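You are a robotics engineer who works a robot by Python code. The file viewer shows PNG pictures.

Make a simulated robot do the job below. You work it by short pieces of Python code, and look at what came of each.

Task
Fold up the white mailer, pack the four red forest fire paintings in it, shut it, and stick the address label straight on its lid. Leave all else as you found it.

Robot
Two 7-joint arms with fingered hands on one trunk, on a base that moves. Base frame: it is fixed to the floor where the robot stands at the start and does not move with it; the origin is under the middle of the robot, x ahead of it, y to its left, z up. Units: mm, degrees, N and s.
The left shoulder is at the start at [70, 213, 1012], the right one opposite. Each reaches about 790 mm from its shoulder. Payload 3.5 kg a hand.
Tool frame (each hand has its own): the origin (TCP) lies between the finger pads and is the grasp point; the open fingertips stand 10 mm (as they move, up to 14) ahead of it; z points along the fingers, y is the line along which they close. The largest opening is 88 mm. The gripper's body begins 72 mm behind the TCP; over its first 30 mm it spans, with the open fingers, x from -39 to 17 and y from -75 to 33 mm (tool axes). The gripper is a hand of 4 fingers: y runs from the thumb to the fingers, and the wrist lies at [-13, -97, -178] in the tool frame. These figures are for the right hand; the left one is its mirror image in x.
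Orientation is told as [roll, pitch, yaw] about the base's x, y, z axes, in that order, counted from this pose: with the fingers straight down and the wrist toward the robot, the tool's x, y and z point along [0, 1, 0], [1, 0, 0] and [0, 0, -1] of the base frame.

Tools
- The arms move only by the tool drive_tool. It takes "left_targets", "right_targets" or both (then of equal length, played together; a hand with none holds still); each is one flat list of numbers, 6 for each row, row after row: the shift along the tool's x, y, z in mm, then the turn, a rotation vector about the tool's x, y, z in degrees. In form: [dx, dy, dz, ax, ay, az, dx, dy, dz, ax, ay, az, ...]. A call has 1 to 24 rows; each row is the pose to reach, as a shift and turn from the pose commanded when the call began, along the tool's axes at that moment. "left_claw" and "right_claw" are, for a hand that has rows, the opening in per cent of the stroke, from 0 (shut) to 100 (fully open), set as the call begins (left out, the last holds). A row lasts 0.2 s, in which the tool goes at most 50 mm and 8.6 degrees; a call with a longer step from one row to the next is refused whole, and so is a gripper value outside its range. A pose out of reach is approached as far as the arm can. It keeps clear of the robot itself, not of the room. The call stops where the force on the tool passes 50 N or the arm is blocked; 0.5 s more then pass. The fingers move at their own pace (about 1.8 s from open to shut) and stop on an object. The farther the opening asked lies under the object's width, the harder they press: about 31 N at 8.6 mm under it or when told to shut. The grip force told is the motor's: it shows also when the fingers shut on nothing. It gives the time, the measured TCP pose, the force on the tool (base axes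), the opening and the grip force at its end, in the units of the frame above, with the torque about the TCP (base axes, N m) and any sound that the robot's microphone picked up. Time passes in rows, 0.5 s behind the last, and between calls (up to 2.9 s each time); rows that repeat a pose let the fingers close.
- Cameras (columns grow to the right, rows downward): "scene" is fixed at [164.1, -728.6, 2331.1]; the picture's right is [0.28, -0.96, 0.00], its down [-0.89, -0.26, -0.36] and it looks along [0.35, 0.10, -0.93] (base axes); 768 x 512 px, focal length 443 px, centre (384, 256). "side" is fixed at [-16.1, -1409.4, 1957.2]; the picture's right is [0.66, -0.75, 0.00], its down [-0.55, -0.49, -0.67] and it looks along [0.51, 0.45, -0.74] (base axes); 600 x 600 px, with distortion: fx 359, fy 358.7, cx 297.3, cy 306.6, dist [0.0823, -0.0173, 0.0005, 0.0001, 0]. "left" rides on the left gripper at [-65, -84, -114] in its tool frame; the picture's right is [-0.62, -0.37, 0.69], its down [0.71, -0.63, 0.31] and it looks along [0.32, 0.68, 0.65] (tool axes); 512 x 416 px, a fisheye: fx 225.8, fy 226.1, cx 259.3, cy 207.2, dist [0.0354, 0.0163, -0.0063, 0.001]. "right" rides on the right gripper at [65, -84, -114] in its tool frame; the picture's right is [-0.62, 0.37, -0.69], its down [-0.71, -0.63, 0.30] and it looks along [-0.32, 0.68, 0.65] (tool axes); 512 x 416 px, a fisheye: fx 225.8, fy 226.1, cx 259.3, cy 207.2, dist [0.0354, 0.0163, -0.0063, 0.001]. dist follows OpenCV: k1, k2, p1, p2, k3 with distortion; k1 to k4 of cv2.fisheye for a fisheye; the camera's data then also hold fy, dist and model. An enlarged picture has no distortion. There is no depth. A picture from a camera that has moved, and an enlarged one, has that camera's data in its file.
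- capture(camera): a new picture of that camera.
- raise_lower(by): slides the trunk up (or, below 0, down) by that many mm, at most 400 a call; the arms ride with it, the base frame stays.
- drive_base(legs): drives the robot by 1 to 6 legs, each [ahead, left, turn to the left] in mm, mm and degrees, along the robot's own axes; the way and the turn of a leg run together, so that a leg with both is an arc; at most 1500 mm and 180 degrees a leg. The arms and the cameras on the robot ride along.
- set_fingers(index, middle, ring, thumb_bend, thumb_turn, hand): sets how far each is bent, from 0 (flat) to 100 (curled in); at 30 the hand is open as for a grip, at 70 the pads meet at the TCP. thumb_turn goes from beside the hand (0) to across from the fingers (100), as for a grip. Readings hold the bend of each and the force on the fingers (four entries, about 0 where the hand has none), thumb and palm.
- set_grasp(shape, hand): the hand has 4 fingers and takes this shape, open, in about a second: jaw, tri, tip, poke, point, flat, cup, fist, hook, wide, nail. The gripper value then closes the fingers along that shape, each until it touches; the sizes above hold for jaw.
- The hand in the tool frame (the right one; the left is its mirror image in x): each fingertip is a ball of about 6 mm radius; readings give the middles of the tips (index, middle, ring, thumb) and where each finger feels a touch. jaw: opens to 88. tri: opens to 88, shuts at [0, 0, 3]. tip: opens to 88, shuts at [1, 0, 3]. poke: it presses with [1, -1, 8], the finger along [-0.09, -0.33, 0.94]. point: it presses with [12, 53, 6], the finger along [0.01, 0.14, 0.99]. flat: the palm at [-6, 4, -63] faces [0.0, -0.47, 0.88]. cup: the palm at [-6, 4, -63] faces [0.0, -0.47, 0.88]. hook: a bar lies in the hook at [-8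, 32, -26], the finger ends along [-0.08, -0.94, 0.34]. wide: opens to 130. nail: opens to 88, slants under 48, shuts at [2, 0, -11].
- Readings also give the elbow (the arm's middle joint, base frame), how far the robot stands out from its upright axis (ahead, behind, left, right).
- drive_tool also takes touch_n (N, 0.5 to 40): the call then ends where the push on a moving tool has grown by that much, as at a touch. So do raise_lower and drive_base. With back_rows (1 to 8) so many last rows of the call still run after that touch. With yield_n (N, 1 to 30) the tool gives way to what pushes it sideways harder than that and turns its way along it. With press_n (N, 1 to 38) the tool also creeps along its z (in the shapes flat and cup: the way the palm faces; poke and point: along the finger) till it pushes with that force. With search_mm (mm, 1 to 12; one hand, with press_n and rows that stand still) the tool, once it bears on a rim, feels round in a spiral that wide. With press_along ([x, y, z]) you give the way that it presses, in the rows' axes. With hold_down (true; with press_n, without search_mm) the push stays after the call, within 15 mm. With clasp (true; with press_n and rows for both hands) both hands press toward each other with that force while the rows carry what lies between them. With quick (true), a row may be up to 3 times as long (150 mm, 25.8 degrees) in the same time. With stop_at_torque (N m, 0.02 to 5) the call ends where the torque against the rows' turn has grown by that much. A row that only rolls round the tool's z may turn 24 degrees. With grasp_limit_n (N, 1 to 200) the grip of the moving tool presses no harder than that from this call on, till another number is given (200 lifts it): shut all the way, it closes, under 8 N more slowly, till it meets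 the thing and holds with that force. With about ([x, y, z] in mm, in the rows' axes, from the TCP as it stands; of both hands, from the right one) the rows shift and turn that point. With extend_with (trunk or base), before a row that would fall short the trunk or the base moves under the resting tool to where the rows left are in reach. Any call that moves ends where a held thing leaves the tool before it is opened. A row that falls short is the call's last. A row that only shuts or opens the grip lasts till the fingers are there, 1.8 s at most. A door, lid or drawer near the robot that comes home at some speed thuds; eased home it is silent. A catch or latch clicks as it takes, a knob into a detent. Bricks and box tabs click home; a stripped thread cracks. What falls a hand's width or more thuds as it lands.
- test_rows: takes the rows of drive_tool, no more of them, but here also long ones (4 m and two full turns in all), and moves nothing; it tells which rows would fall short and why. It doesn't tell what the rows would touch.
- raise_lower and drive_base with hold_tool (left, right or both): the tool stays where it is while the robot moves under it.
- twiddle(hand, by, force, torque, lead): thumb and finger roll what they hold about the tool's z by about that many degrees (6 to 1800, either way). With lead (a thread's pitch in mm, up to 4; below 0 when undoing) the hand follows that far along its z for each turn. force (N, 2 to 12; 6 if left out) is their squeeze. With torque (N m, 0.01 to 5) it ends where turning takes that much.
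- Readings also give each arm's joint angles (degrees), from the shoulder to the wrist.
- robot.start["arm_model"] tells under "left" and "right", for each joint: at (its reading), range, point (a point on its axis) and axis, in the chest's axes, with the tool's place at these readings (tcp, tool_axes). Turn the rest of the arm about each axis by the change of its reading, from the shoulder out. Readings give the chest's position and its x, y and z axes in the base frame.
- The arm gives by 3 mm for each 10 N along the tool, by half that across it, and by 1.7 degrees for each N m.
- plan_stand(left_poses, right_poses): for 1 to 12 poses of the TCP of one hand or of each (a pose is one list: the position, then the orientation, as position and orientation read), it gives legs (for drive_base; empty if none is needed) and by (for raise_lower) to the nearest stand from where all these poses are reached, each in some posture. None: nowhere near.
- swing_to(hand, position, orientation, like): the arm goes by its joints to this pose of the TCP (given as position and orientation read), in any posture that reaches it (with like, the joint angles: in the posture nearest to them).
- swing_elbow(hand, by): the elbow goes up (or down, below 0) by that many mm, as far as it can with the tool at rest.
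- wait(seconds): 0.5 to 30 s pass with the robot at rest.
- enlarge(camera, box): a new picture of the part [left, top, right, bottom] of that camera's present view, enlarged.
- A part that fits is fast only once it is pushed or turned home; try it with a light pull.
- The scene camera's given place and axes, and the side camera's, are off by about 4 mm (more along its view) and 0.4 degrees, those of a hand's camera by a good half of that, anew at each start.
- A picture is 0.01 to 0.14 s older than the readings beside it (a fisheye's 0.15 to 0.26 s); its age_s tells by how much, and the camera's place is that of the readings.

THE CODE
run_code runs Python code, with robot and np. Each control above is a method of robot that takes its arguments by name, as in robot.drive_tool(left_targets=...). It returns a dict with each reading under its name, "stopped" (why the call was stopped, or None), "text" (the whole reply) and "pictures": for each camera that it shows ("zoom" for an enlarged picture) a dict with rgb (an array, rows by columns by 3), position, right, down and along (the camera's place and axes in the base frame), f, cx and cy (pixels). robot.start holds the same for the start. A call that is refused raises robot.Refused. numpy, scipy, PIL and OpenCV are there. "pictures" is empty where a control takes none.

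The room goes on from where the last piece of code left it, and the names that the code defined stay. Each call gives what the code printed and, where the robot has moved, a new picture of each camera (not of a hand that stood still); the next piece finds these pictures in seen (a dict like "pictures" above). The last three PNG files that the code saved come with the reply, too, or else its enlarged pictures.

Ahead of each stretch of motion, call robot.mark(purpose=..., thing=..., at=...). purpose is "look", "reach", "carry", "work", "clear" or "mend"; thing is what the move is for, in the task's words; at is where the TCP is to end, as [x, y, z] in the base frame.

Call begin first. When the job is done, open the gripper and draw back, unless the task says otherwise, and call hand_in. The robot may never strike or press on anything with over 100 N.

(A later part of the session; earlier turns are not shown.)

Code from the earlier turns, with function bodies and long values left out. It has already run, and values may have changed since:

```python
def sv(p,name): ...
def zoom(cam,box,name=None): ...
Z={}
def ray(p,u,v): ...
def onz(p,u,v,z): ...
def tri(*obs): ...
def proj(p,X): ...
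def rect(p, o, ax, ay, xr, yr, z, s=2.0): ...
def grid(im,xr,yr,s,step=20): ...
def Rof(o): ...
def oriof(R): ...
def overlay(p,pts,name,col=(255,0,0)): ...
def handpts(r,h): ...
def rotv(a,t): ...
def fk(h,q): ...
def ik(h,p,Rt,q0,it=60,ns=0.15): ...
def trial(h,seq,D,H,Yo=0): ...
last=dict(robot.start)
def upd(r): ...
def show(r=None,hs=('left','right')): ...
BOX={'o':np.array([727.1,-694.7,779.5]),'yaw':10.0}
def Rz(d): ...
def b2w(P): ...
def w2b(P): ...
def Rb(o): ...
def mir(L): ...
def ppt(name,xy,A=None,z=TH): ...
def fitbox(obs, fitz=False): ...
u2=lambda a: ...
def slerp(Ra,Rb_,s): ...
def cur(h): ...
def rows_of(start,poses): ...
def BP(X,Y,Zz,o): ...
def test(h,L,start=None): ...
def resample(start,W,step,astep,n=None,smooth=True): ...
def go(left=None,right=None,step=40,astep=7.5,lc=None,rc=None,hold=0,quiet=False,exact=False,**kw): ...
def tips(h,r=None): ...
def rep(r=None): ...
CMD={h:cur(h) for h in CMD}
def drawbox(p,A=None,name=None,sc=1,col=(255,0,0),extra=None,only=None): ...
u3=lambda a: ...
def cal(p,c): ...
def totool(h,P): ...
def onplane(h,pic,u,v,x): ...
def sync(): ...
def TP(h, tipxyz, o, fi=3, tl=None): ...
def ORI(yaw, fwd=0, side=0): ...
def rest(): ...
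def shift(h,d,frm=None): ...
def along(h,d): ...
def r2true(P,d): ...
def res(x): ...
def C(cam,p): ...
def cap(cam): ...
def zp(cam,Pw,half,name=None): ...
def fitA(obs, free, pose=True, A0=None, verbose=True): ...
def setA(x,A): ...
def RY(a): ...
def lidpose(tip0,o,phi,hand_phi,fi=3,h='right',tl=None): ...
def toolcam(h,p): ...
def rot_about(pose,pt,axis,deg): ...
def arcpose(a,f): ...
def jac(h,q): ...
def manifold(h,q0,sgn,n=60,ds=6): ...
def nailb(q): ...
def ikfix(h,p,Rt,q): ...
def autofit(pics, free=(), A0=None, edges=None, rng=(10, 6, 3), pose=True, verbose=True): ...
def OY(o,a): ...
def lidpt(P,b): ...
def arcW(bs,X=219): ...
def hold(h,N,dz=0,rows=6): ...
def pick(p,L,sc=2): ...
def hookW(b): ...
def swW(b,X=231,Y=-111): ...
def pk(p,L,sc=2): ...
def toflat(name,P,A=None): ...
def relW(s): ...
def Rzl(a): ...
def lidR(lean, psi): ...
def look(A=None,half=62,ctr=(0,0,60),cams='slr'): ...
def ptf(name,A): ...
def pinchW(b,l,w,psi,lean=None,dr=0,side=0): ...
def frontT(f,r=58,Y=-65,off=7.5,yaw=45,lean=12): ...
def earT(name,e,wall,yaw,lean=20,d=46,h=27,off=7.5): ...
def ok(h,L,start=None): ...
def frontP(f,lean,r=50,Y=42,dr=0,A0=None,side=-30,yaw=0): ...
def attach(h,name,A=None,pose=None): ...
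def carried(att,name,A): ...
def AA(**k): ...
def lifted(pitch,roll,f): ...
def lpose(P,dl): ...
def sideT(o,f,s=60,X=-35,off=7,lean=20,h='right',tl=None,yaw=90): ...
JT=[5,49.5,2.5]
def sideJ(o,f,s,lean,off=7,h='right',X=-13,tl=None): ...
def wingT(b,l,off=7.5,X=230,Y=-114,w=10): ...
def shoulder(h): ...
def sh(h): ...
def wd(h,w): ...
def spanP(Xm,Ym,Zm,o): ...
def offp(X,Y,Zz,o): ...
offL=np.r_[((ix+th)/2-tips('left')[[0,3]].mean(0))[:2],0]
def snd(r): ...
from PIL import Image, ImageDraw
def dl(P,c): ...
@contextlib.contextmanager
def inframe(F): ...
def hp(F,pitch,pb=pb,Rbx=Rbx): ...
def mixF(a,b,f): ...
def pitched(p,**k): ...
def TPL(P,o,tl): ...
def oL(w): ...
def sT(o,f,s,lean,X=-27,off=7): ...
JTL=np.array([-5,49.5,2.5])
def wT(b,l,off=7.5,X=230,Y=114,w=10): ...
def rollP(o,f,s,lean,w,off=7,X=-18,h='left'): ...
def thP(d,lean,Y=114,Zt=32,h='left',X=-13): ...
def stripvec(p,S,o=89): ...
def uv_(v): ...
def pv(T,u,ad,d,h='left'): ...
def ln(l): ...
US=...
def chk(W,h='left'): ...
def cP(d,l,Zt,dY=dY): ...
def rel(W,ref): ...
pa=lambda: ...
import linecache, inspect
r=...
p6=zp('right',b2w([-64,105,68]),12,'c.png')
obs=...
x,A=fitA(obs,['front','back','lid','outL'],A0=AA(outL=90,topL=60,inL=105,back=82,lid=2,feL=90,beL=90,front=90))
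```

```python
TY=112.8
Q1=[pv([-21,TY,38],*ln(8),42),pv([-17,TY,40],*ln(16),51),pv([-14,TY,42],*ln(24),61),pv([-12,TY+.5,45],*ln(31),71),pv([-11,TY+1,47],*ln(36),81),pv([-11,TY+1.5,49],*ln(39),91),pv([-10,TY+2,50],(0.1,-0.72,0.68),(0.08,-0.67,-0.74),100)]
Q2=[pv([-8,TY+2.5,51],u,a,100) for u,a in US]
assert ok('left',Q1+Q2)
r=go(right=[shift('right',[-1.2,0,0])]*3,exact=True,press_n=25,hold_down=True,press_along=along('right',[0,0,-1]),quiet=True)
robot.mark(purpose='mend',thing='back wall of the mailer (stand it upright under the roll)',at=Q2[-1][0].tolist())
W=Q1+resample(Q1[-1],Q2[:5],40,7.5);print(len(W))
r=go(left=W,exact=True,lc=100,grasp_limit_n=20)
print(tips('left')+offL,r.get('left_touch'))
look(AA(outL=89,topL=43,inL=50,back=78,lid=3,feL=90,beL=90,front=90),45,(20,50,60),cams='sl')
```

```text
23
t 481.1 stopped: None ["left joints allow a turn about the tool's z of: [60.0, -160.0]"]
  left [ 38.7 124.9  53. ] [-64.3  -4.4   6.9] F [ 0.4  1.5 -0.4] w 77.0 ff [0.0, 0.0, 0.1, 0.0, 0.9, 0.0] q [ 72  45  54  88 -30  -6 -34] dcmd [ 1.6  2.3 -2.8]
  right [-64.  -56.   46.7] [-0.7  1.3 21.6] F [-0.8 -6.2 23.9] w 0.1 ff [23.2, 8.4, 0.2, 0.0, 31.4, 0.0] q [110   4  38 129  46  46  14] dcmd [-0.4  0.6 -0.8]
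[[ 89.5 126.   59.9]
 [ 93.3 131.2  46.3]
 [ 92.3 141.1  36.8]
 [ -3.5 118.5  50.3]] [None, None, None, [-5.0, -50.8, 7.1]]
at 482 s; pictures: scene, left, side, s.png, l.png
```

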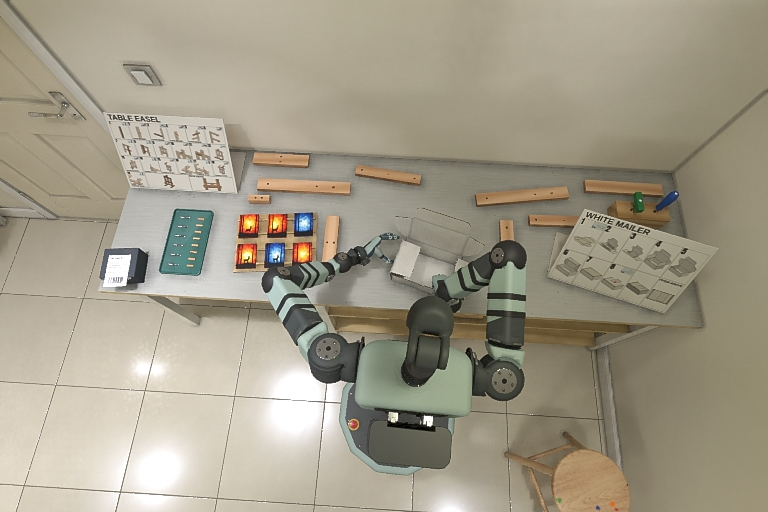

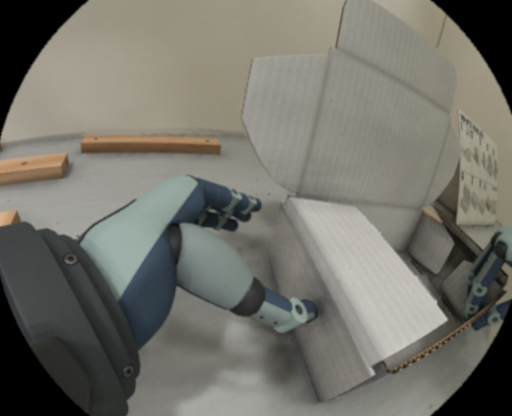

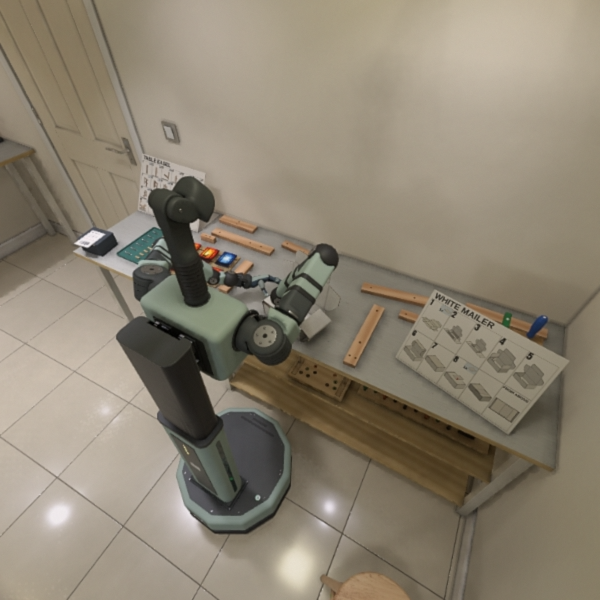

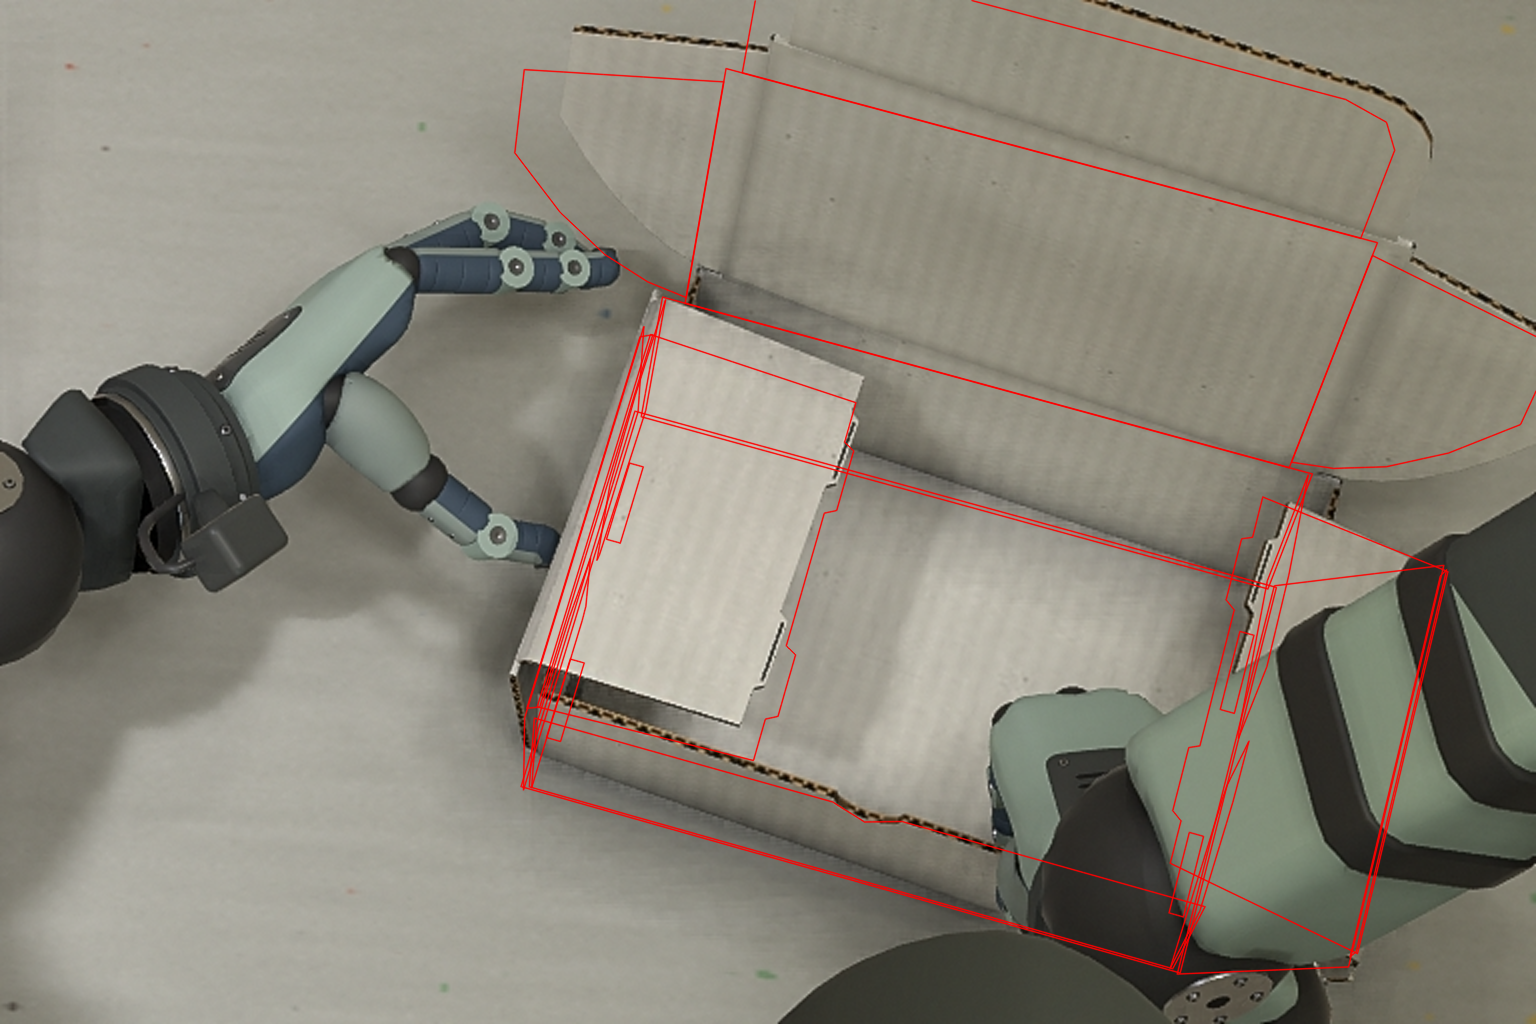

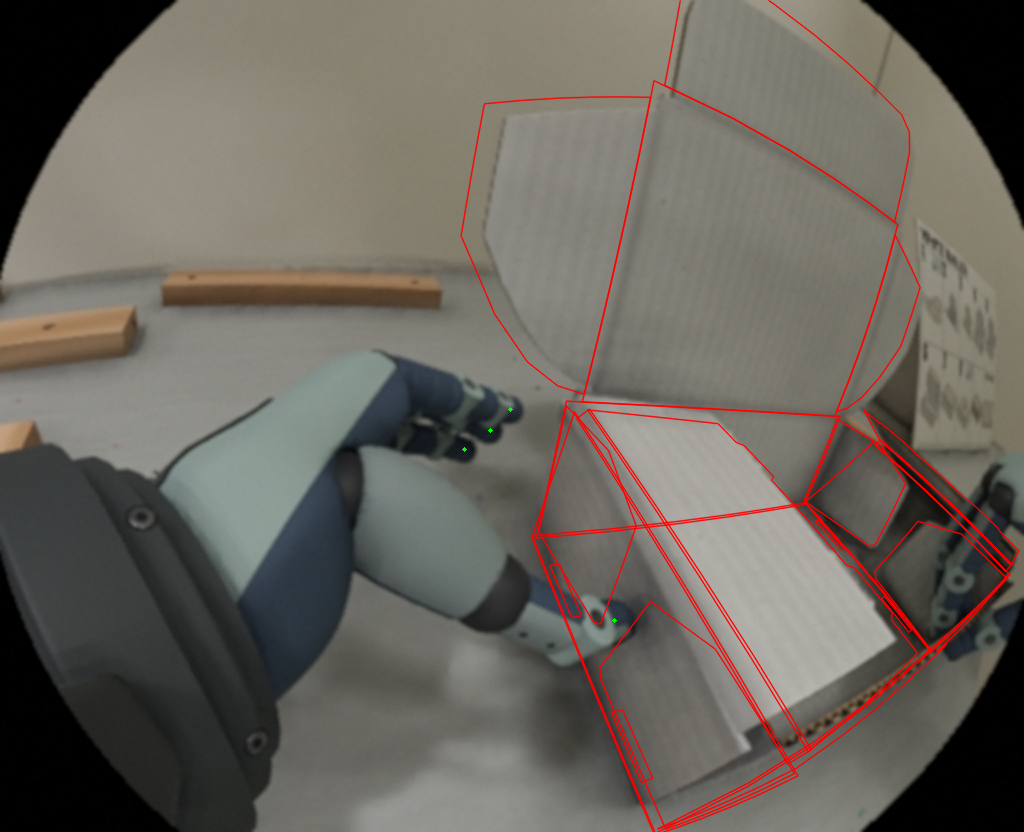

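```python
Z['s2']=zp('scene',b2w([20,0,60]),55);Image.fromarray(Z['s2']['rgb']).resize((1536,1024),Image.BICUBIC).save('a.png')
print(last['left_fingertips'],last['left_bend'])
obs=pk(Z['s'],[(549,696,'front',(-135.5,105)),(699,267,'back',(135.5,105)),(574,29,'wingL',(238,157.2)),(1413,244,'lid',(265.7,-97.6)),(775,37,'lid',(265.7,97.6)),(1339,477,'back',(135.5,-105)),(835,791,'front',(-135.5,10.8)),(905,816,'front',(-135.5,-10.8)),(528,749,'outL',(-67.5,107.5)),(655,291,'outL',(67.5,177.9)),(515,676,'outL',(-67.5,177.9)),(864,377,'inL',(61.1,251.4)),(741,724,'inL',(-61.1,251.4))])
x,A=fitA(obs,['front','back','lid','outL','inL'],A0=AA(outL=86,topL=40,inL=50,back=78,lid=2,feL=90,beL=90,front=85))
```

```text
[[-5.0, 46.8, 2.9], [9.5, 50.2, 4.7], [22.4, 49.7, -0.1], [-1.2, -46.8, 0.6]] [32.0, 30.0, 30.0, 38.0, 97.0]
pose [ 723.5 -754.9   -4.1] angles {'front': 86.7, 'back': 77.0, 'lid': 3.5, 'outL': 83.2, 'inL': 57.4} 
res [-1.9 -1.   0.6  0.1 -0.5 -0.  -0.1 -0.3 -0.9 -0.2  0.4  0.2  0.3  0.5 -0.3 -0.1  2.5  1.5  0.9  0.3  0.1 -0.7 -0.2 -0.5 -0.5  0.4]
at 484 s; pictures: a.png
```

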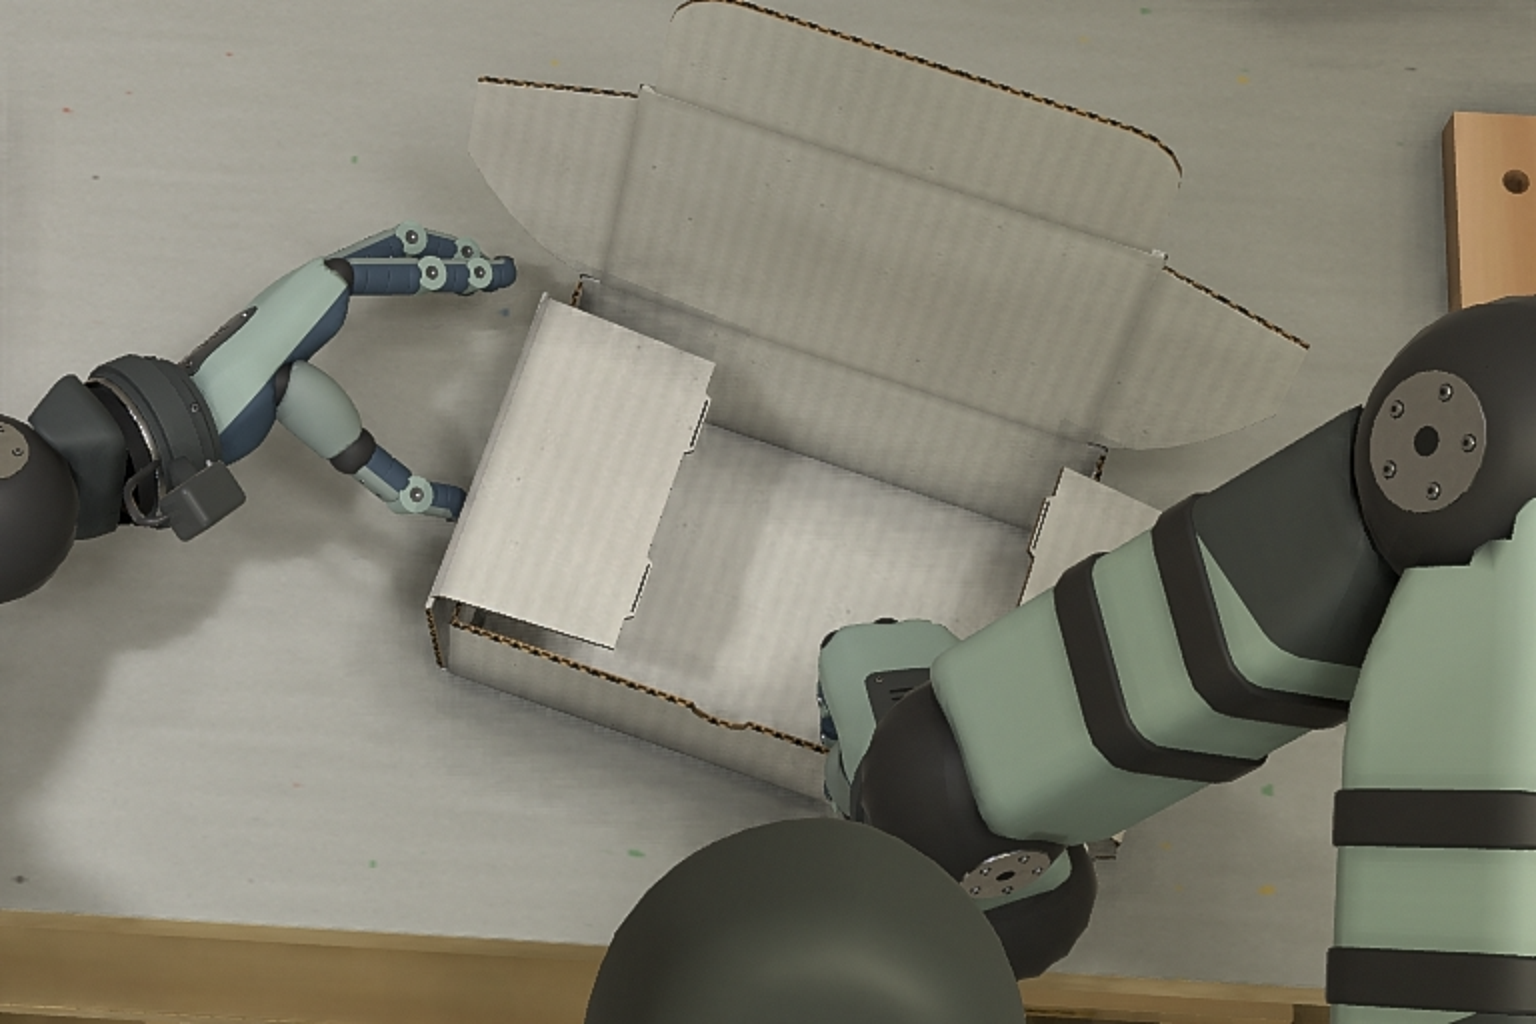

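```python
setA(x,A);rest();rep();print(tips('left')+offL,toflat('front',tips('right')))
TY=117
Q3=[pv([-12,TY+2.5,50.5],(0.995,0.08,0.07),(0.14,-0.89,-0.43),100),pv([-8.5,TY+1,51],(0.995,-0.04,0.06),(0.02,-0.9,-0.42),100),pv([-8.5,TY,52],(0.982,-0.18,0.05),(-0.12,-0.9,-0.41),100)]
Q4=[pv([x_,TY,52],(0.982,-0.18,0.05),(-0.12,-0.9,-0.41),100) for x_ in (-13,-17,-20.5,-23)]
chk(Q3+Q4[-1:]);print(ok('left',Q3+Q4));print(ppt('back',[(67+58,105)],A,0))
```

```text
t 481.1 stopped: None ["left joints allow a turn about the tool's z of: [60.0, -160.0]"]
  left [ 23.9 130.6  53.9] [-64.   -4.5  10.3] F [ 0.3  1.5 -0.4] w 77.0 ff [0.0, 0.0, 0.1, 0.0, 0.9, 0.0] q [ 72  45  54  88 -30  -6 -34] dcmd [0. 0. 0.]
  right [-66.9 -54.7  46.1] [-0.6  1.6 25. ] F [-0.5 -6.2 23.9] w 0.1 ff [23.2, 8.4, 0.2, 0.0, 31.4, 0.0] q [110   4  38 129  46  46  14] dcmd [0. 0. 0.]
[[ 74.6 134.5  60.8]
 [ 78.1 139.9  47.3]
 [ 76.6 149.8  37.8]
 [-17.7 121.4  51.1]] [[-109.9  -50.7    3.6]
 [-112.5  -64.1    4.6]
 [-115.4  -78.1    7. ]
 [-111.1  -52.5   -4.9]]
ix [87.0, 125.0, 62.0] rg [88.0, 139.0, 38.0] uln [-10.0, 220.0, 56.0] wr [-77.0, 282.0, 114.0] cam [-59.0, 192.0, 157.0] 479
ix [91.0, 112.0, 61.0] rg [93.0, 125.0, 37.0] uln [5.0, 217.0, 55.0] wr [-53.0, 288.0, 113.0] cam [-46.0, 197.0, 157.0] 500
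ix [89.0, 97.0, 61.0] rg [93.0, 110.0, 37.0] uln [19.0, 213.0, 55.0] wr [-27.0, 292.0, 112.0] cam [-33.0, 201.0, 157.0] 521
ix [75.0, 97.0, 61.0] rg [78.0, 110.0, 37.0] uln [5.0, 213.0, 55.0] wr [-42.0, 292.0, 112.0] cam [-48.0, 201.0, 157.0] 510
True
[[ 81.1 105.   57.3]]
at 487 s; pictures: scene, side
```

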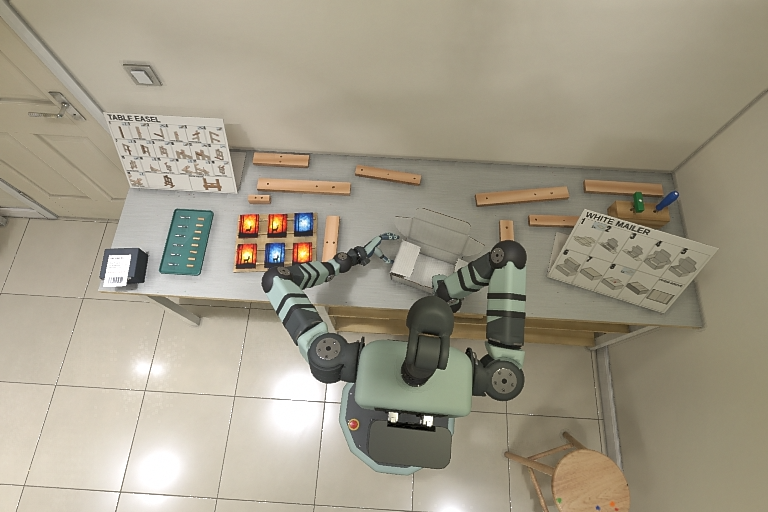

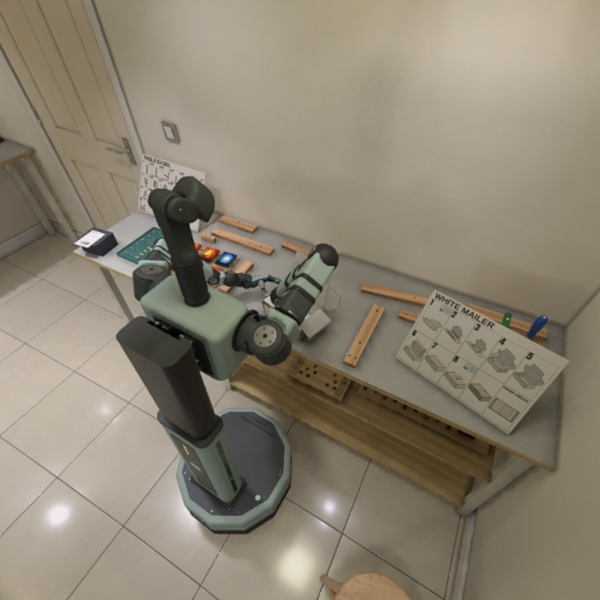

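```python
r=go(right=[shift('right',[d,0,0]) for d in (1.5,2.8,2.8)],exact=True,press_n=25,hold_down=True,press_along=along('right',[0,0,-1]))
print(last['left_fingertips'],last['left_bend'],last['left_touch'],tips('left')+offL)
```

```text
t 489.3 stopped: None ["right joints allow a turn about the tool's z of: [210.0, 0.0]"]
  left [ 24.7 130.5  53.3] [-64.1  -4.4  10.2] F [-0.2  1.5 -0.2] w 76.9 ff [0.0, 0.1, 0.0, 0.1, 1.3, 0.0] q [ 72  45  54  88 -30  -6 -34] dcmd [ 0.7 -0.1 -0.6]
  right [-66.  -55.3  46.8] [-0.6  1.4 24.9] F [-1.7 -5.9 25. ] w 0.1 ff [22.0, 8.0, 0.2, 0.0, 31.9, 0.1] q [110   4  38 129  46  46  13] dcmd [0. 0. 0.]
[[-5.1, 47.7, 3.6], [9.5, 50.2, 4.7], [22.4, 49.7, -0.1], [-1.3, -45.4, 0.5]] [31.0, 30.0, 30.0, 38.0, 97.0] [None, None, None, [-3.7, -50.9, 7.3]] [[ 76.3 133.8  60. ]
 [ 78.9 139.7  46.6]
 [ 77.3 149.6  37.1]
 [-15.6 121.8  50.8]]
at 489 s; pictures: scene, side
```

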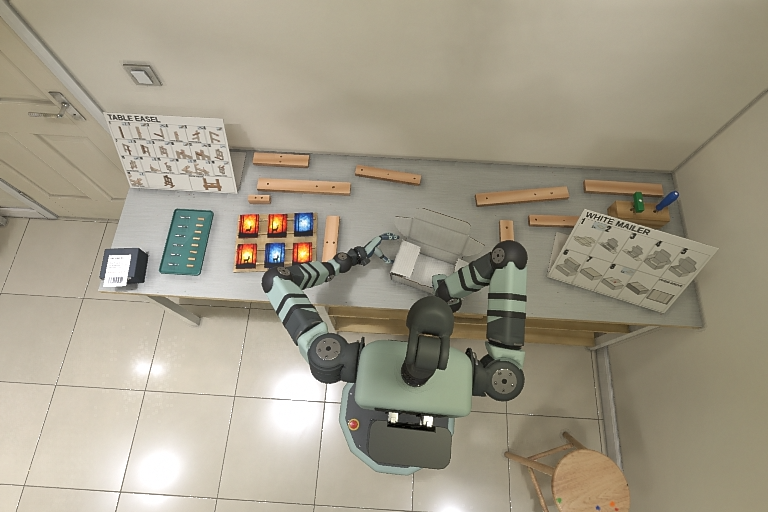

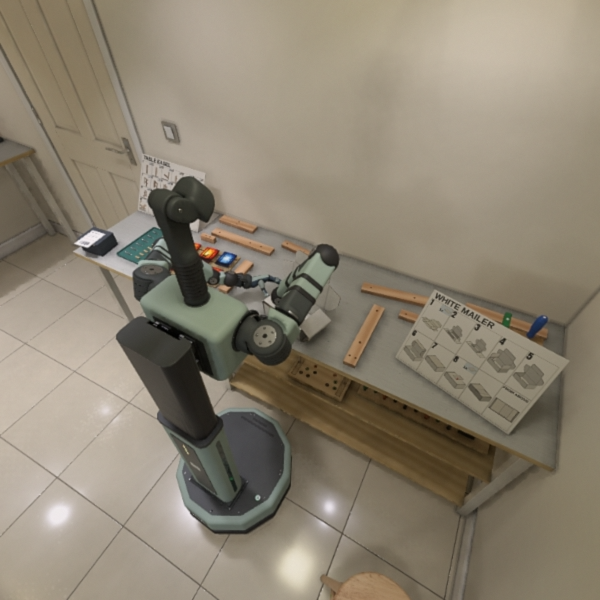

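```python
TY=118
Q3=[pv([-14,TY+3,50.5],(0.995,0.1,0.07),(0.14,-0.89,-0.43),100),pv([-6,TY+2,50.5],(0.995,0.06,0.07),(0.12,-0.89,-0.43),100),pv([-4.5,TY+1,51],(0.995,-0.05,0.06),(0.02,-0.9,-0.42),100),pv([-4.5,TY,52],(0.98,-0.19,0.05),(-0.12,-0.9,-0.41),100)]
Q4=[pv([x_,TY,52],(0.98,-0.19,0.05),(-0.12,-0.9,-0.41),100) for x_ in (-10,-15,-19,-21.5)]
chk(Q3+Q4[-1:]);assert ok('left',Q3+Q4)
r=go(left=Q3+Q4,exact=True)
print(tips('left')+offL,r.get('left_touch'),last['left_fingertips'],last['left_bend'])
look(AA(front=90,back=90,outL=88),50,(10,20,60),cams='s')
```

```text
ix [85.0, 129.0, 62.0] rg [85.0, 143.0, 38.0] uln [-14.0, 221.0, 56.0] wr [-82.0, 283.0, 113.0] cam [-63.0, 193.0, 157.0] 476
ix [93.0, 124.0, 62.0] rg [94.0, 138.0, 38.0] uln [-2.0, 220.0, 56.0] wr [-68.0, 284.0, 114.0] cam [-52.0, 193.0, 157.0] 487
ix [95.0, 112.0, 61.0] rg [97.0, 125.0, 37.0] uln [10.0, 218.0, 55.0] wr [-47.0, 290.0, 113.0] cam [-41.0, 198.0, 157.0] 505
ix [93.0, 97.0, 61.0] rg [97.0, 110.0, 37.0] uln [24.0, 214.0, 55.0] wr [-21.0, 293.0, 112.0] cam [-28.0, 203.0, 157.0] 527
ix [76.0, 97.0, 61.0] rg [80.0, 110.0, 37.0] uln [7.0, 214.0, 55.0] wr [-38.0, 293.0, 112.0] cam [-45.0, 203.0, 157.0] 513
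t 493.5 stopped: None ["left joints allow a turn about the tool's z of: [40.0, -130.0]"]
  left [ 24.5 108.3  55. ] [-65.6  -2.9 -10.9] F [ 1.6  0.9 -1. ] w 75.6 ff [1.0, 0.0, 0.0, 0.0, 1.1, 0.0] q [ 73  35  53  69 -29 -34 -28] dcmd [ 0.8 -1.5 -0.2]
  right [-65.5 -55.2  46.6] [-0.6  1.4 24.9] F [-2.  -5.9 23.6] w 0.1 ff [22.0, 8.3, 0.3, 0.0, 31.9, 0.0] q [110   4  38 129  46  46  13] dcmd [ 0.5  0.  -0.2]
[[ 77.   95.7  63.3]
 [ 78.3  98.7  47. ]
 [ 80.1 108.2  37.2]
 [-16.2 116.2  53.7]] [[-7.1, 43.5, -6.1], None, None, [-3.5, -48.6, 6.7]] [[-6.7, 50.3, 0.8], [9.5, 50.2, 4.7], [22.4, 49.7, -0.1], [-1.3, -45.4, 0.5]] [29.0, 30.0, 30.0, 38.0, 97.0]
at 495 s; pictures: scene, left, side, s.png
```

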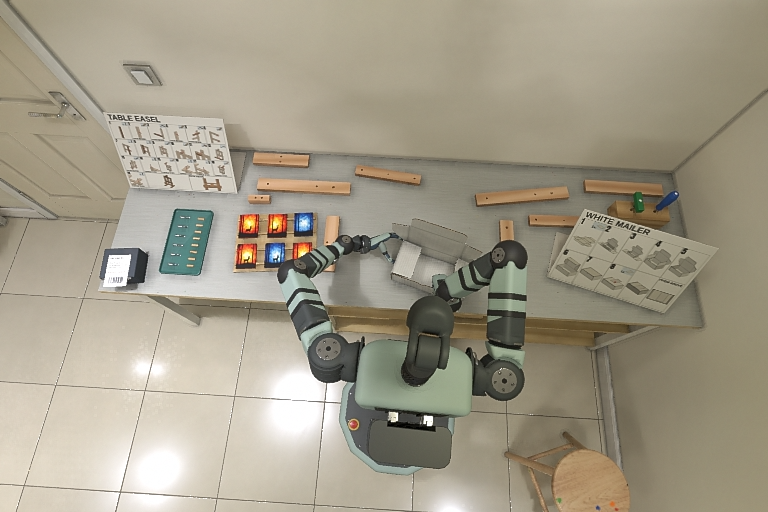

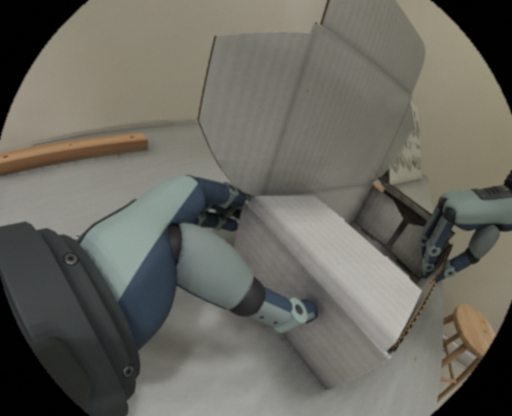

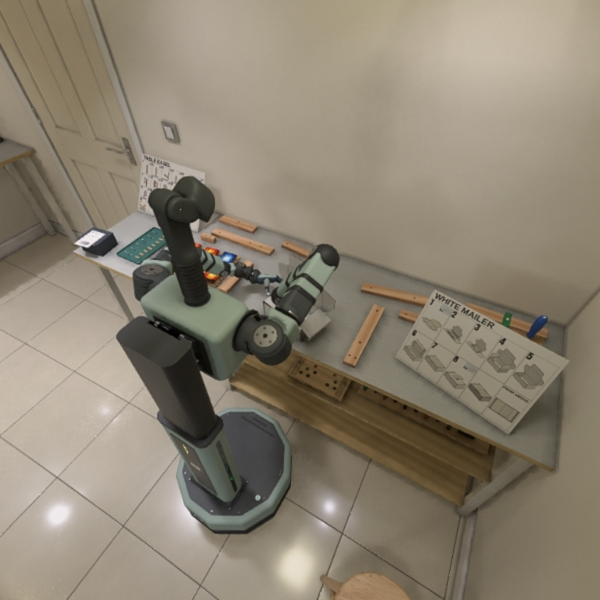

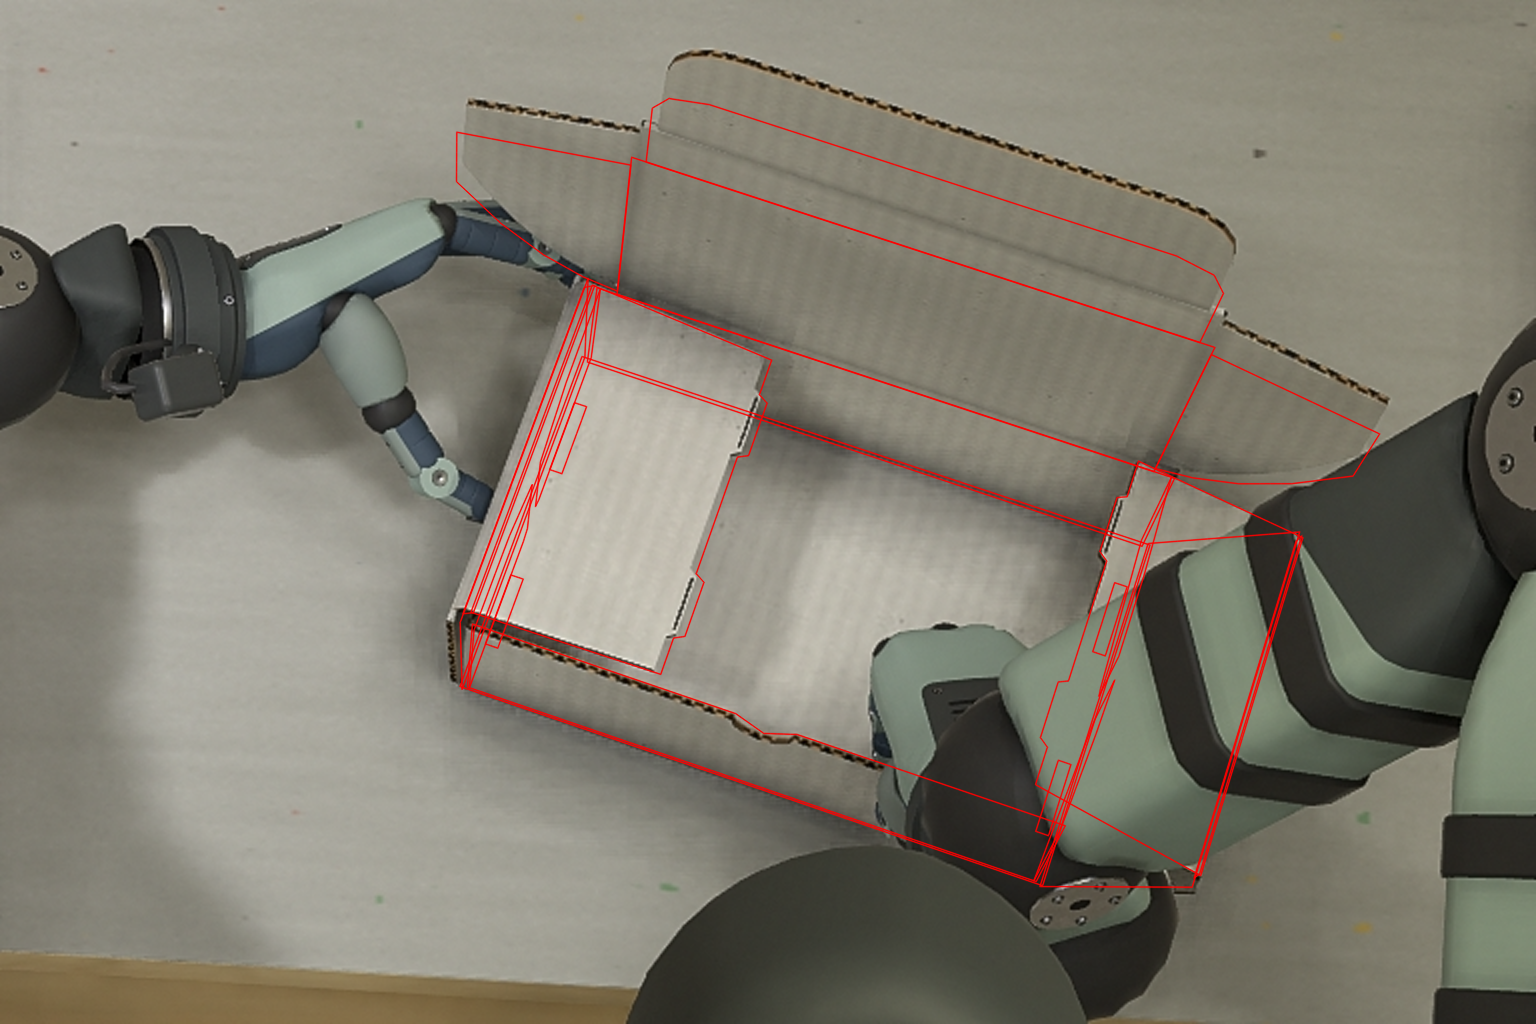

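```python
obs=pk(Z['s'],[(468,625,'front',(-135.5,105)),(469,101,'wingL',(238,157.2)),(1388,402,'wingR',(238,-157.2)),(1224,313,'lid',(265.7,-97.6)),(645,123,'lid',(265.7,97.6)),(1177,470,'back',(135.5,-105)),(733,713,'front',(-135.5,10.8)),(795,736,'front',(-135.5,-10.8)),(457,682,'outL',(-67.5,107.5)),(581,277,'outL',(67.5,177.9)),(453,620,'outL',(-67.5,177.9))])
x,A=fitA(obs,['front','back','lid','outL'],A0=AA(outL=88,back=88,lid=1,feL=90,beL=90,front=89))
p=zp('scene',b2w([67,-105,68]),14,'a.png');p=zp('right',b2w([-64,105,68]),12,'c.png');p=zp('left',b2w([67,105,68]),25,'b.png')
```

```text
pose [ 723.3 -754.4   -4.3] angles {'front': 89.5, 'back': 86.6, 'lid': 2.9, 'outL': 86.5} 
res [ 0.5 -0.4 -0.4  0.1 -0.3  0.9  0.3 -0.3 -0.4 -0.7 -0.2 -0.3 -0.1  0.5 -0.5 -0.1  1.   2.   0.4 -0.5 -0.1 -0.4]
at 498 s; pictures: a.png, c.png, b.png
```

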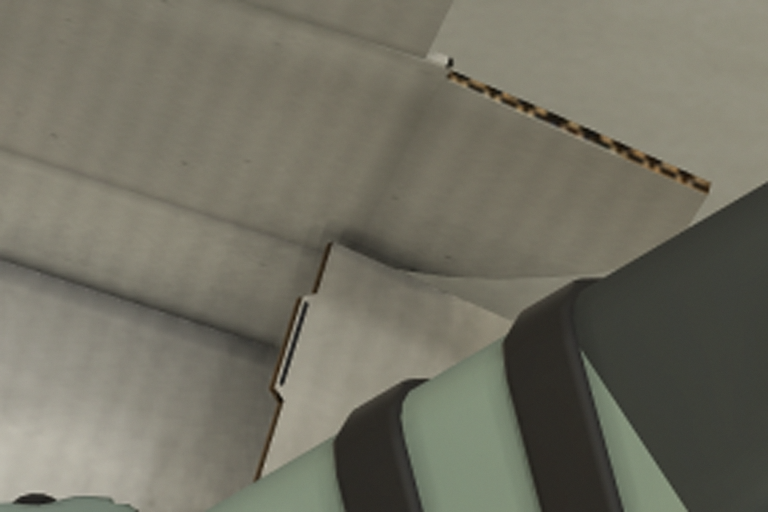

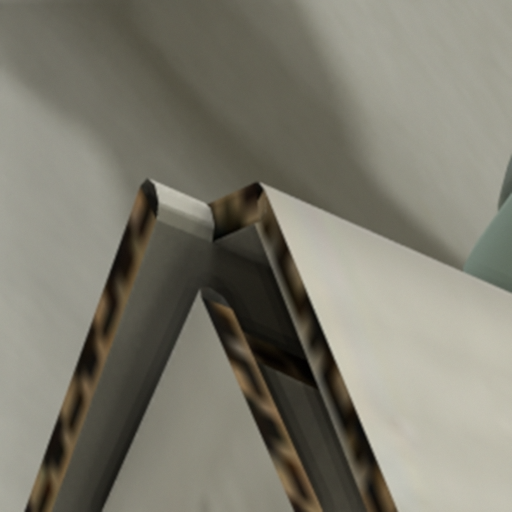

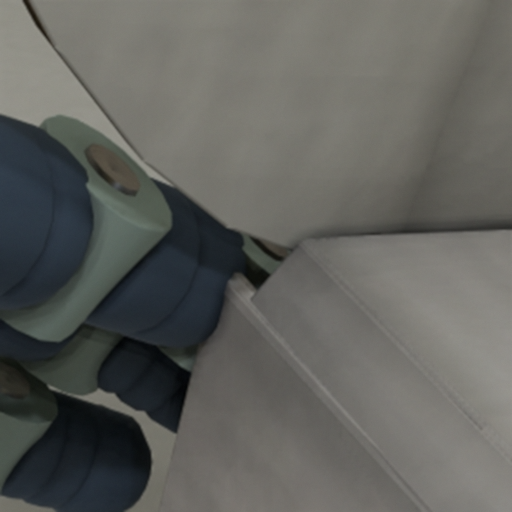

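```python
setA(x,A);rest()
print(w2b(np.array(last['left_position'])+Rof(last['left_orientation'])@np.array(last['left_touch'][0]))+offL)
W=[shift('left',[dx,dy,dz]) for dx,dy,dz in ((-2,0,-0.7),(-3.8,0,-1.2),(-4,0,-1.2))]
r=go(left=W,exact=True)
print(tips('left')+offL,r.get('left_touch'),last['left_bend'])
look(AA(front=90,back=90,outL=88,lid=3),50,(10,20,60),cams='s');p=zp('left',b2w([67,105,68]),25,'b.png')
```

```text
[ 72.9 103.9  66.6]
t 501.2 stopped: None ["left joints allow a turn about the tool's z of: [40.0, -130.0]"]
  left [ 21.6 110.3  56.3] [-65.5  -3.3 -10.6] F [4.9 1.2 1.9] w 78.1 ff [5.1, 0.1, 0.0, 0.0, 0.4, 0.0] q [ 73  36  53  70 -29 -33 -29] dcmd [-0.5  1.3  2.3]
  right [-64.5 -55.1  46.6] [-0.5  1.5 25.3] F [-2.1 -4.6 24.9] w 0.1 ff [20.1, 8.9, 0.8, 0.0, 32.9, 0.1] q [110   4  38 129  45  46  13] dcmd [-0.2 -1.3  0.9]
[[ 65.5  97.5  60.4]
 [ 75.5 100.9  48.6]
 [ 77.3 110.5  38.9]
 [-21.9 118.   53.9]] [[-6.4, 34.4, -14.5], None, None, [-3.0, -47.4, 6.5]] [36.0, 30.0, 30.0, 38.0, 97.0]
at 503 s; pictures: scene, left, side, s.png, b.png
```

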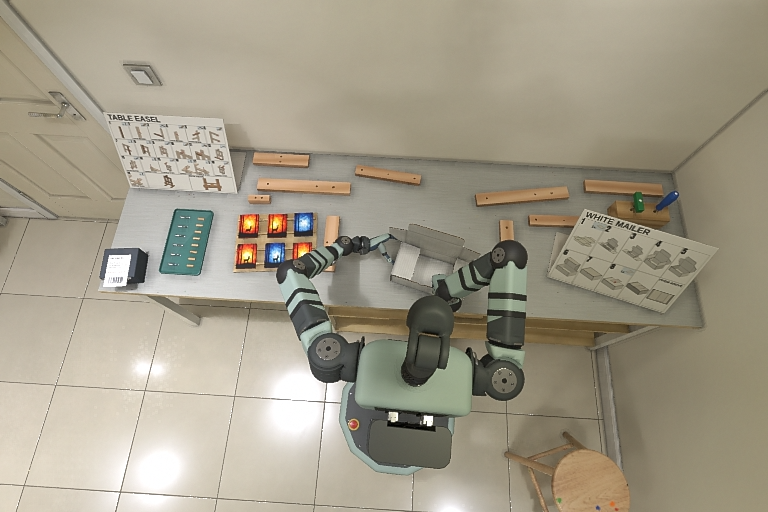

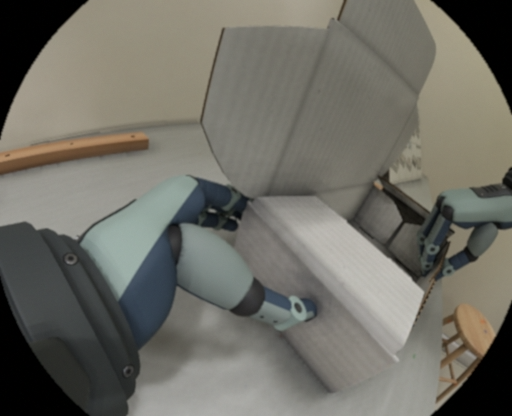

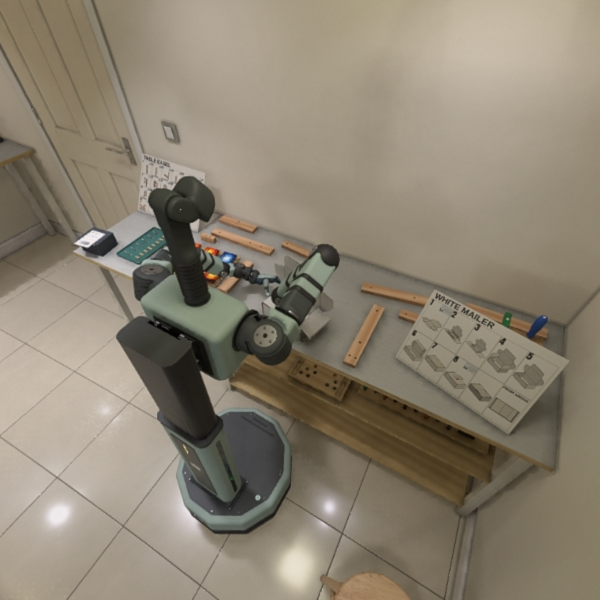

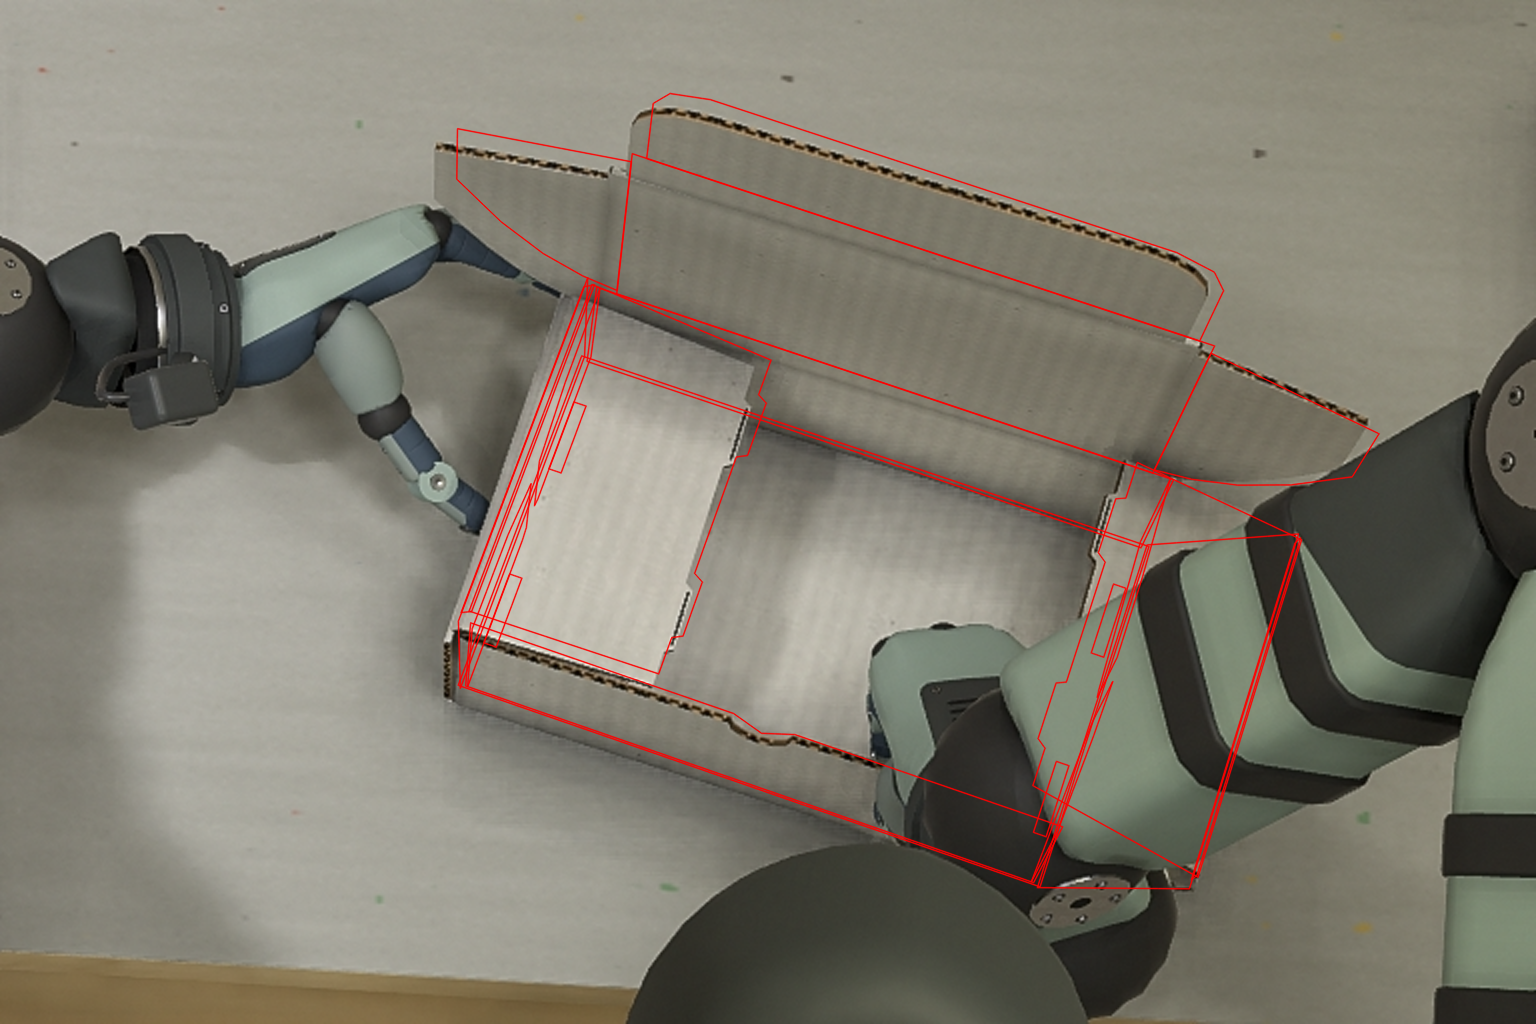

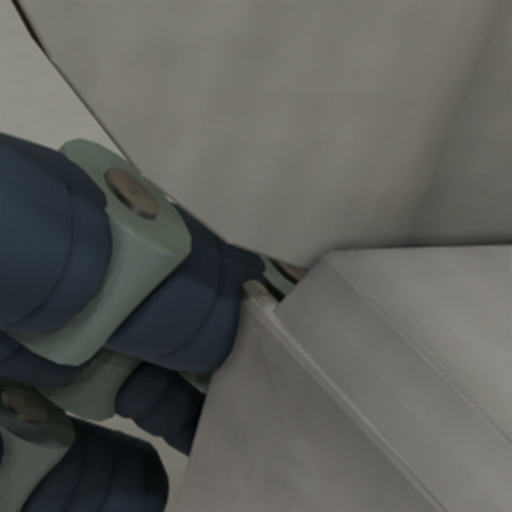

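```python
obs=pk(Z['s'],[(459,632,'front',(-135.5,105)),(437,145,'wingL',(238,157.2)),(1367,422,'wingR',(238,-157.2)),(1200,345,'lid',(265.7,-97.6)),(612,170,'lid',(265.7,97.6)),(730,716,'front',(-135.5,10.8)),(793,736,'front',(-135.5,-10.8)),(452,700,'outL',(-67.5,107.5)),(567,296,'outL',(67.5,177.9)),(449,640,'outL',(-67.5,177.9)),(1165,484,'back',(135.5,-105))])
x,A=fitA(obs[:-1],['front','back','outL'],A0=AA(outL=88,back=91,lid=2.9,feL=90,beL=90,front=91))
p=zp('right',b2w([-64,105,68]),12,'c.png');p=zp('side',b2w([67,105,68]),14,'a.png')
```

```text
pose [ 719.6 -751.5   -2.6] angles {'front': 92.4, 'back': 90.0, 'outL': 88.0} 
res [ 1.7  0.4 -0.5  0.5 -0.5  1.3 -0.  -0.7  0.  -1.1  0.   0.1 -0.5 -0.2 -0.1  1.9  0.3 -1.7  0.1 -0.3]
at 506 s; pictures: c.png, a.png
```

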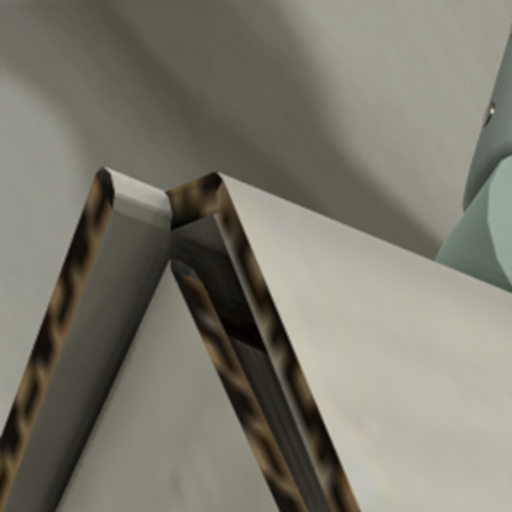

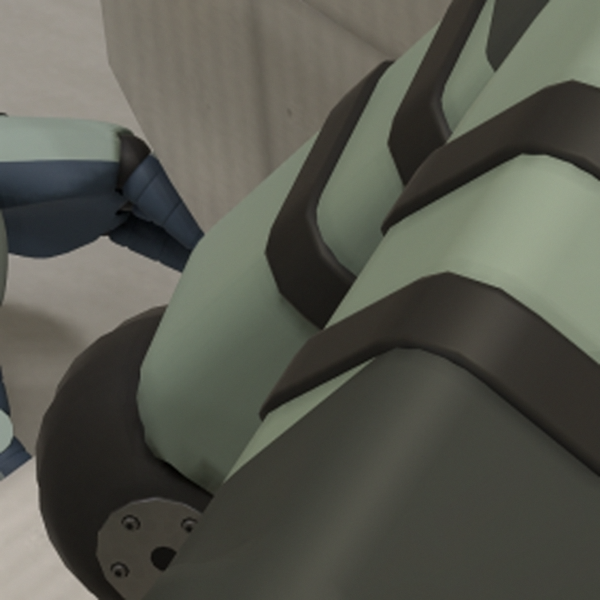

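```python
setA(x,A);rest()
robot.mark(purpose='work',thing='left side wall of the mailer (press it on the ears)',at=CMD['left'][0].tolist())
r=go(left=[CMD['left']]*7,exact=True,press_n=16,press_along=along('left',[0,-1,0]))
print(tips('left')+offL,r.get('left_touch'),last['left_fingertips'],last['left_bend'])
look(AA(front=91,back=90,outL=91),50,(10,20,60),cams='s');p=zp('right',b2w([-64,105,68]),12,'c.png');p=zp('left',b2w([67,105,68]),25,'b.png')
```

```text
t 510.0 stopped: None ["left joints allow a turn about the tool's z of: [40.0, -140.0]"]
  left [ 29.1 101.2  56.3] [-65.2  -2.9 -12.9] F [ 6.1 16.3  3.6] w 75.1 ff [1.8, 0.0, 0.0, 0.0, 15.0, 0.0] q [ 74  35  52  71 -28 -33 -29] dcmd [0. 0. 0.]
  right [-62.8 -55.8  46.4] [-0.8  1.6 23.8] F [-2.5 -7.8 25. ] w 0.1 ff [20.7, 8.8, 0.7, 0.1, 33.4, 0.0] q [110   4  38 129  45  46  12] dcmd [ 0.8 -1.3 -0.3]
[[ 71.7  86.9  62. ]
 [ 82.5  89.9  48.3]
 [ 84.7  99.4  38.6]
 [-12.8 112.7  52.9]] [[-5.2, 36.8, 5.4], None, None, [-1.1, -51.9, 5.6]] [[-5.6, 41.0, 3.6], [9.5, 50.2, 4.7], [22.4, 49.7, -0.1], [1.2, -47.4, -0.1]] [38.0, 30.0, 30.0, 38.0, 99.0]
at 513 s; pictures: scene, left, side, s.png, c.png, b.png
```

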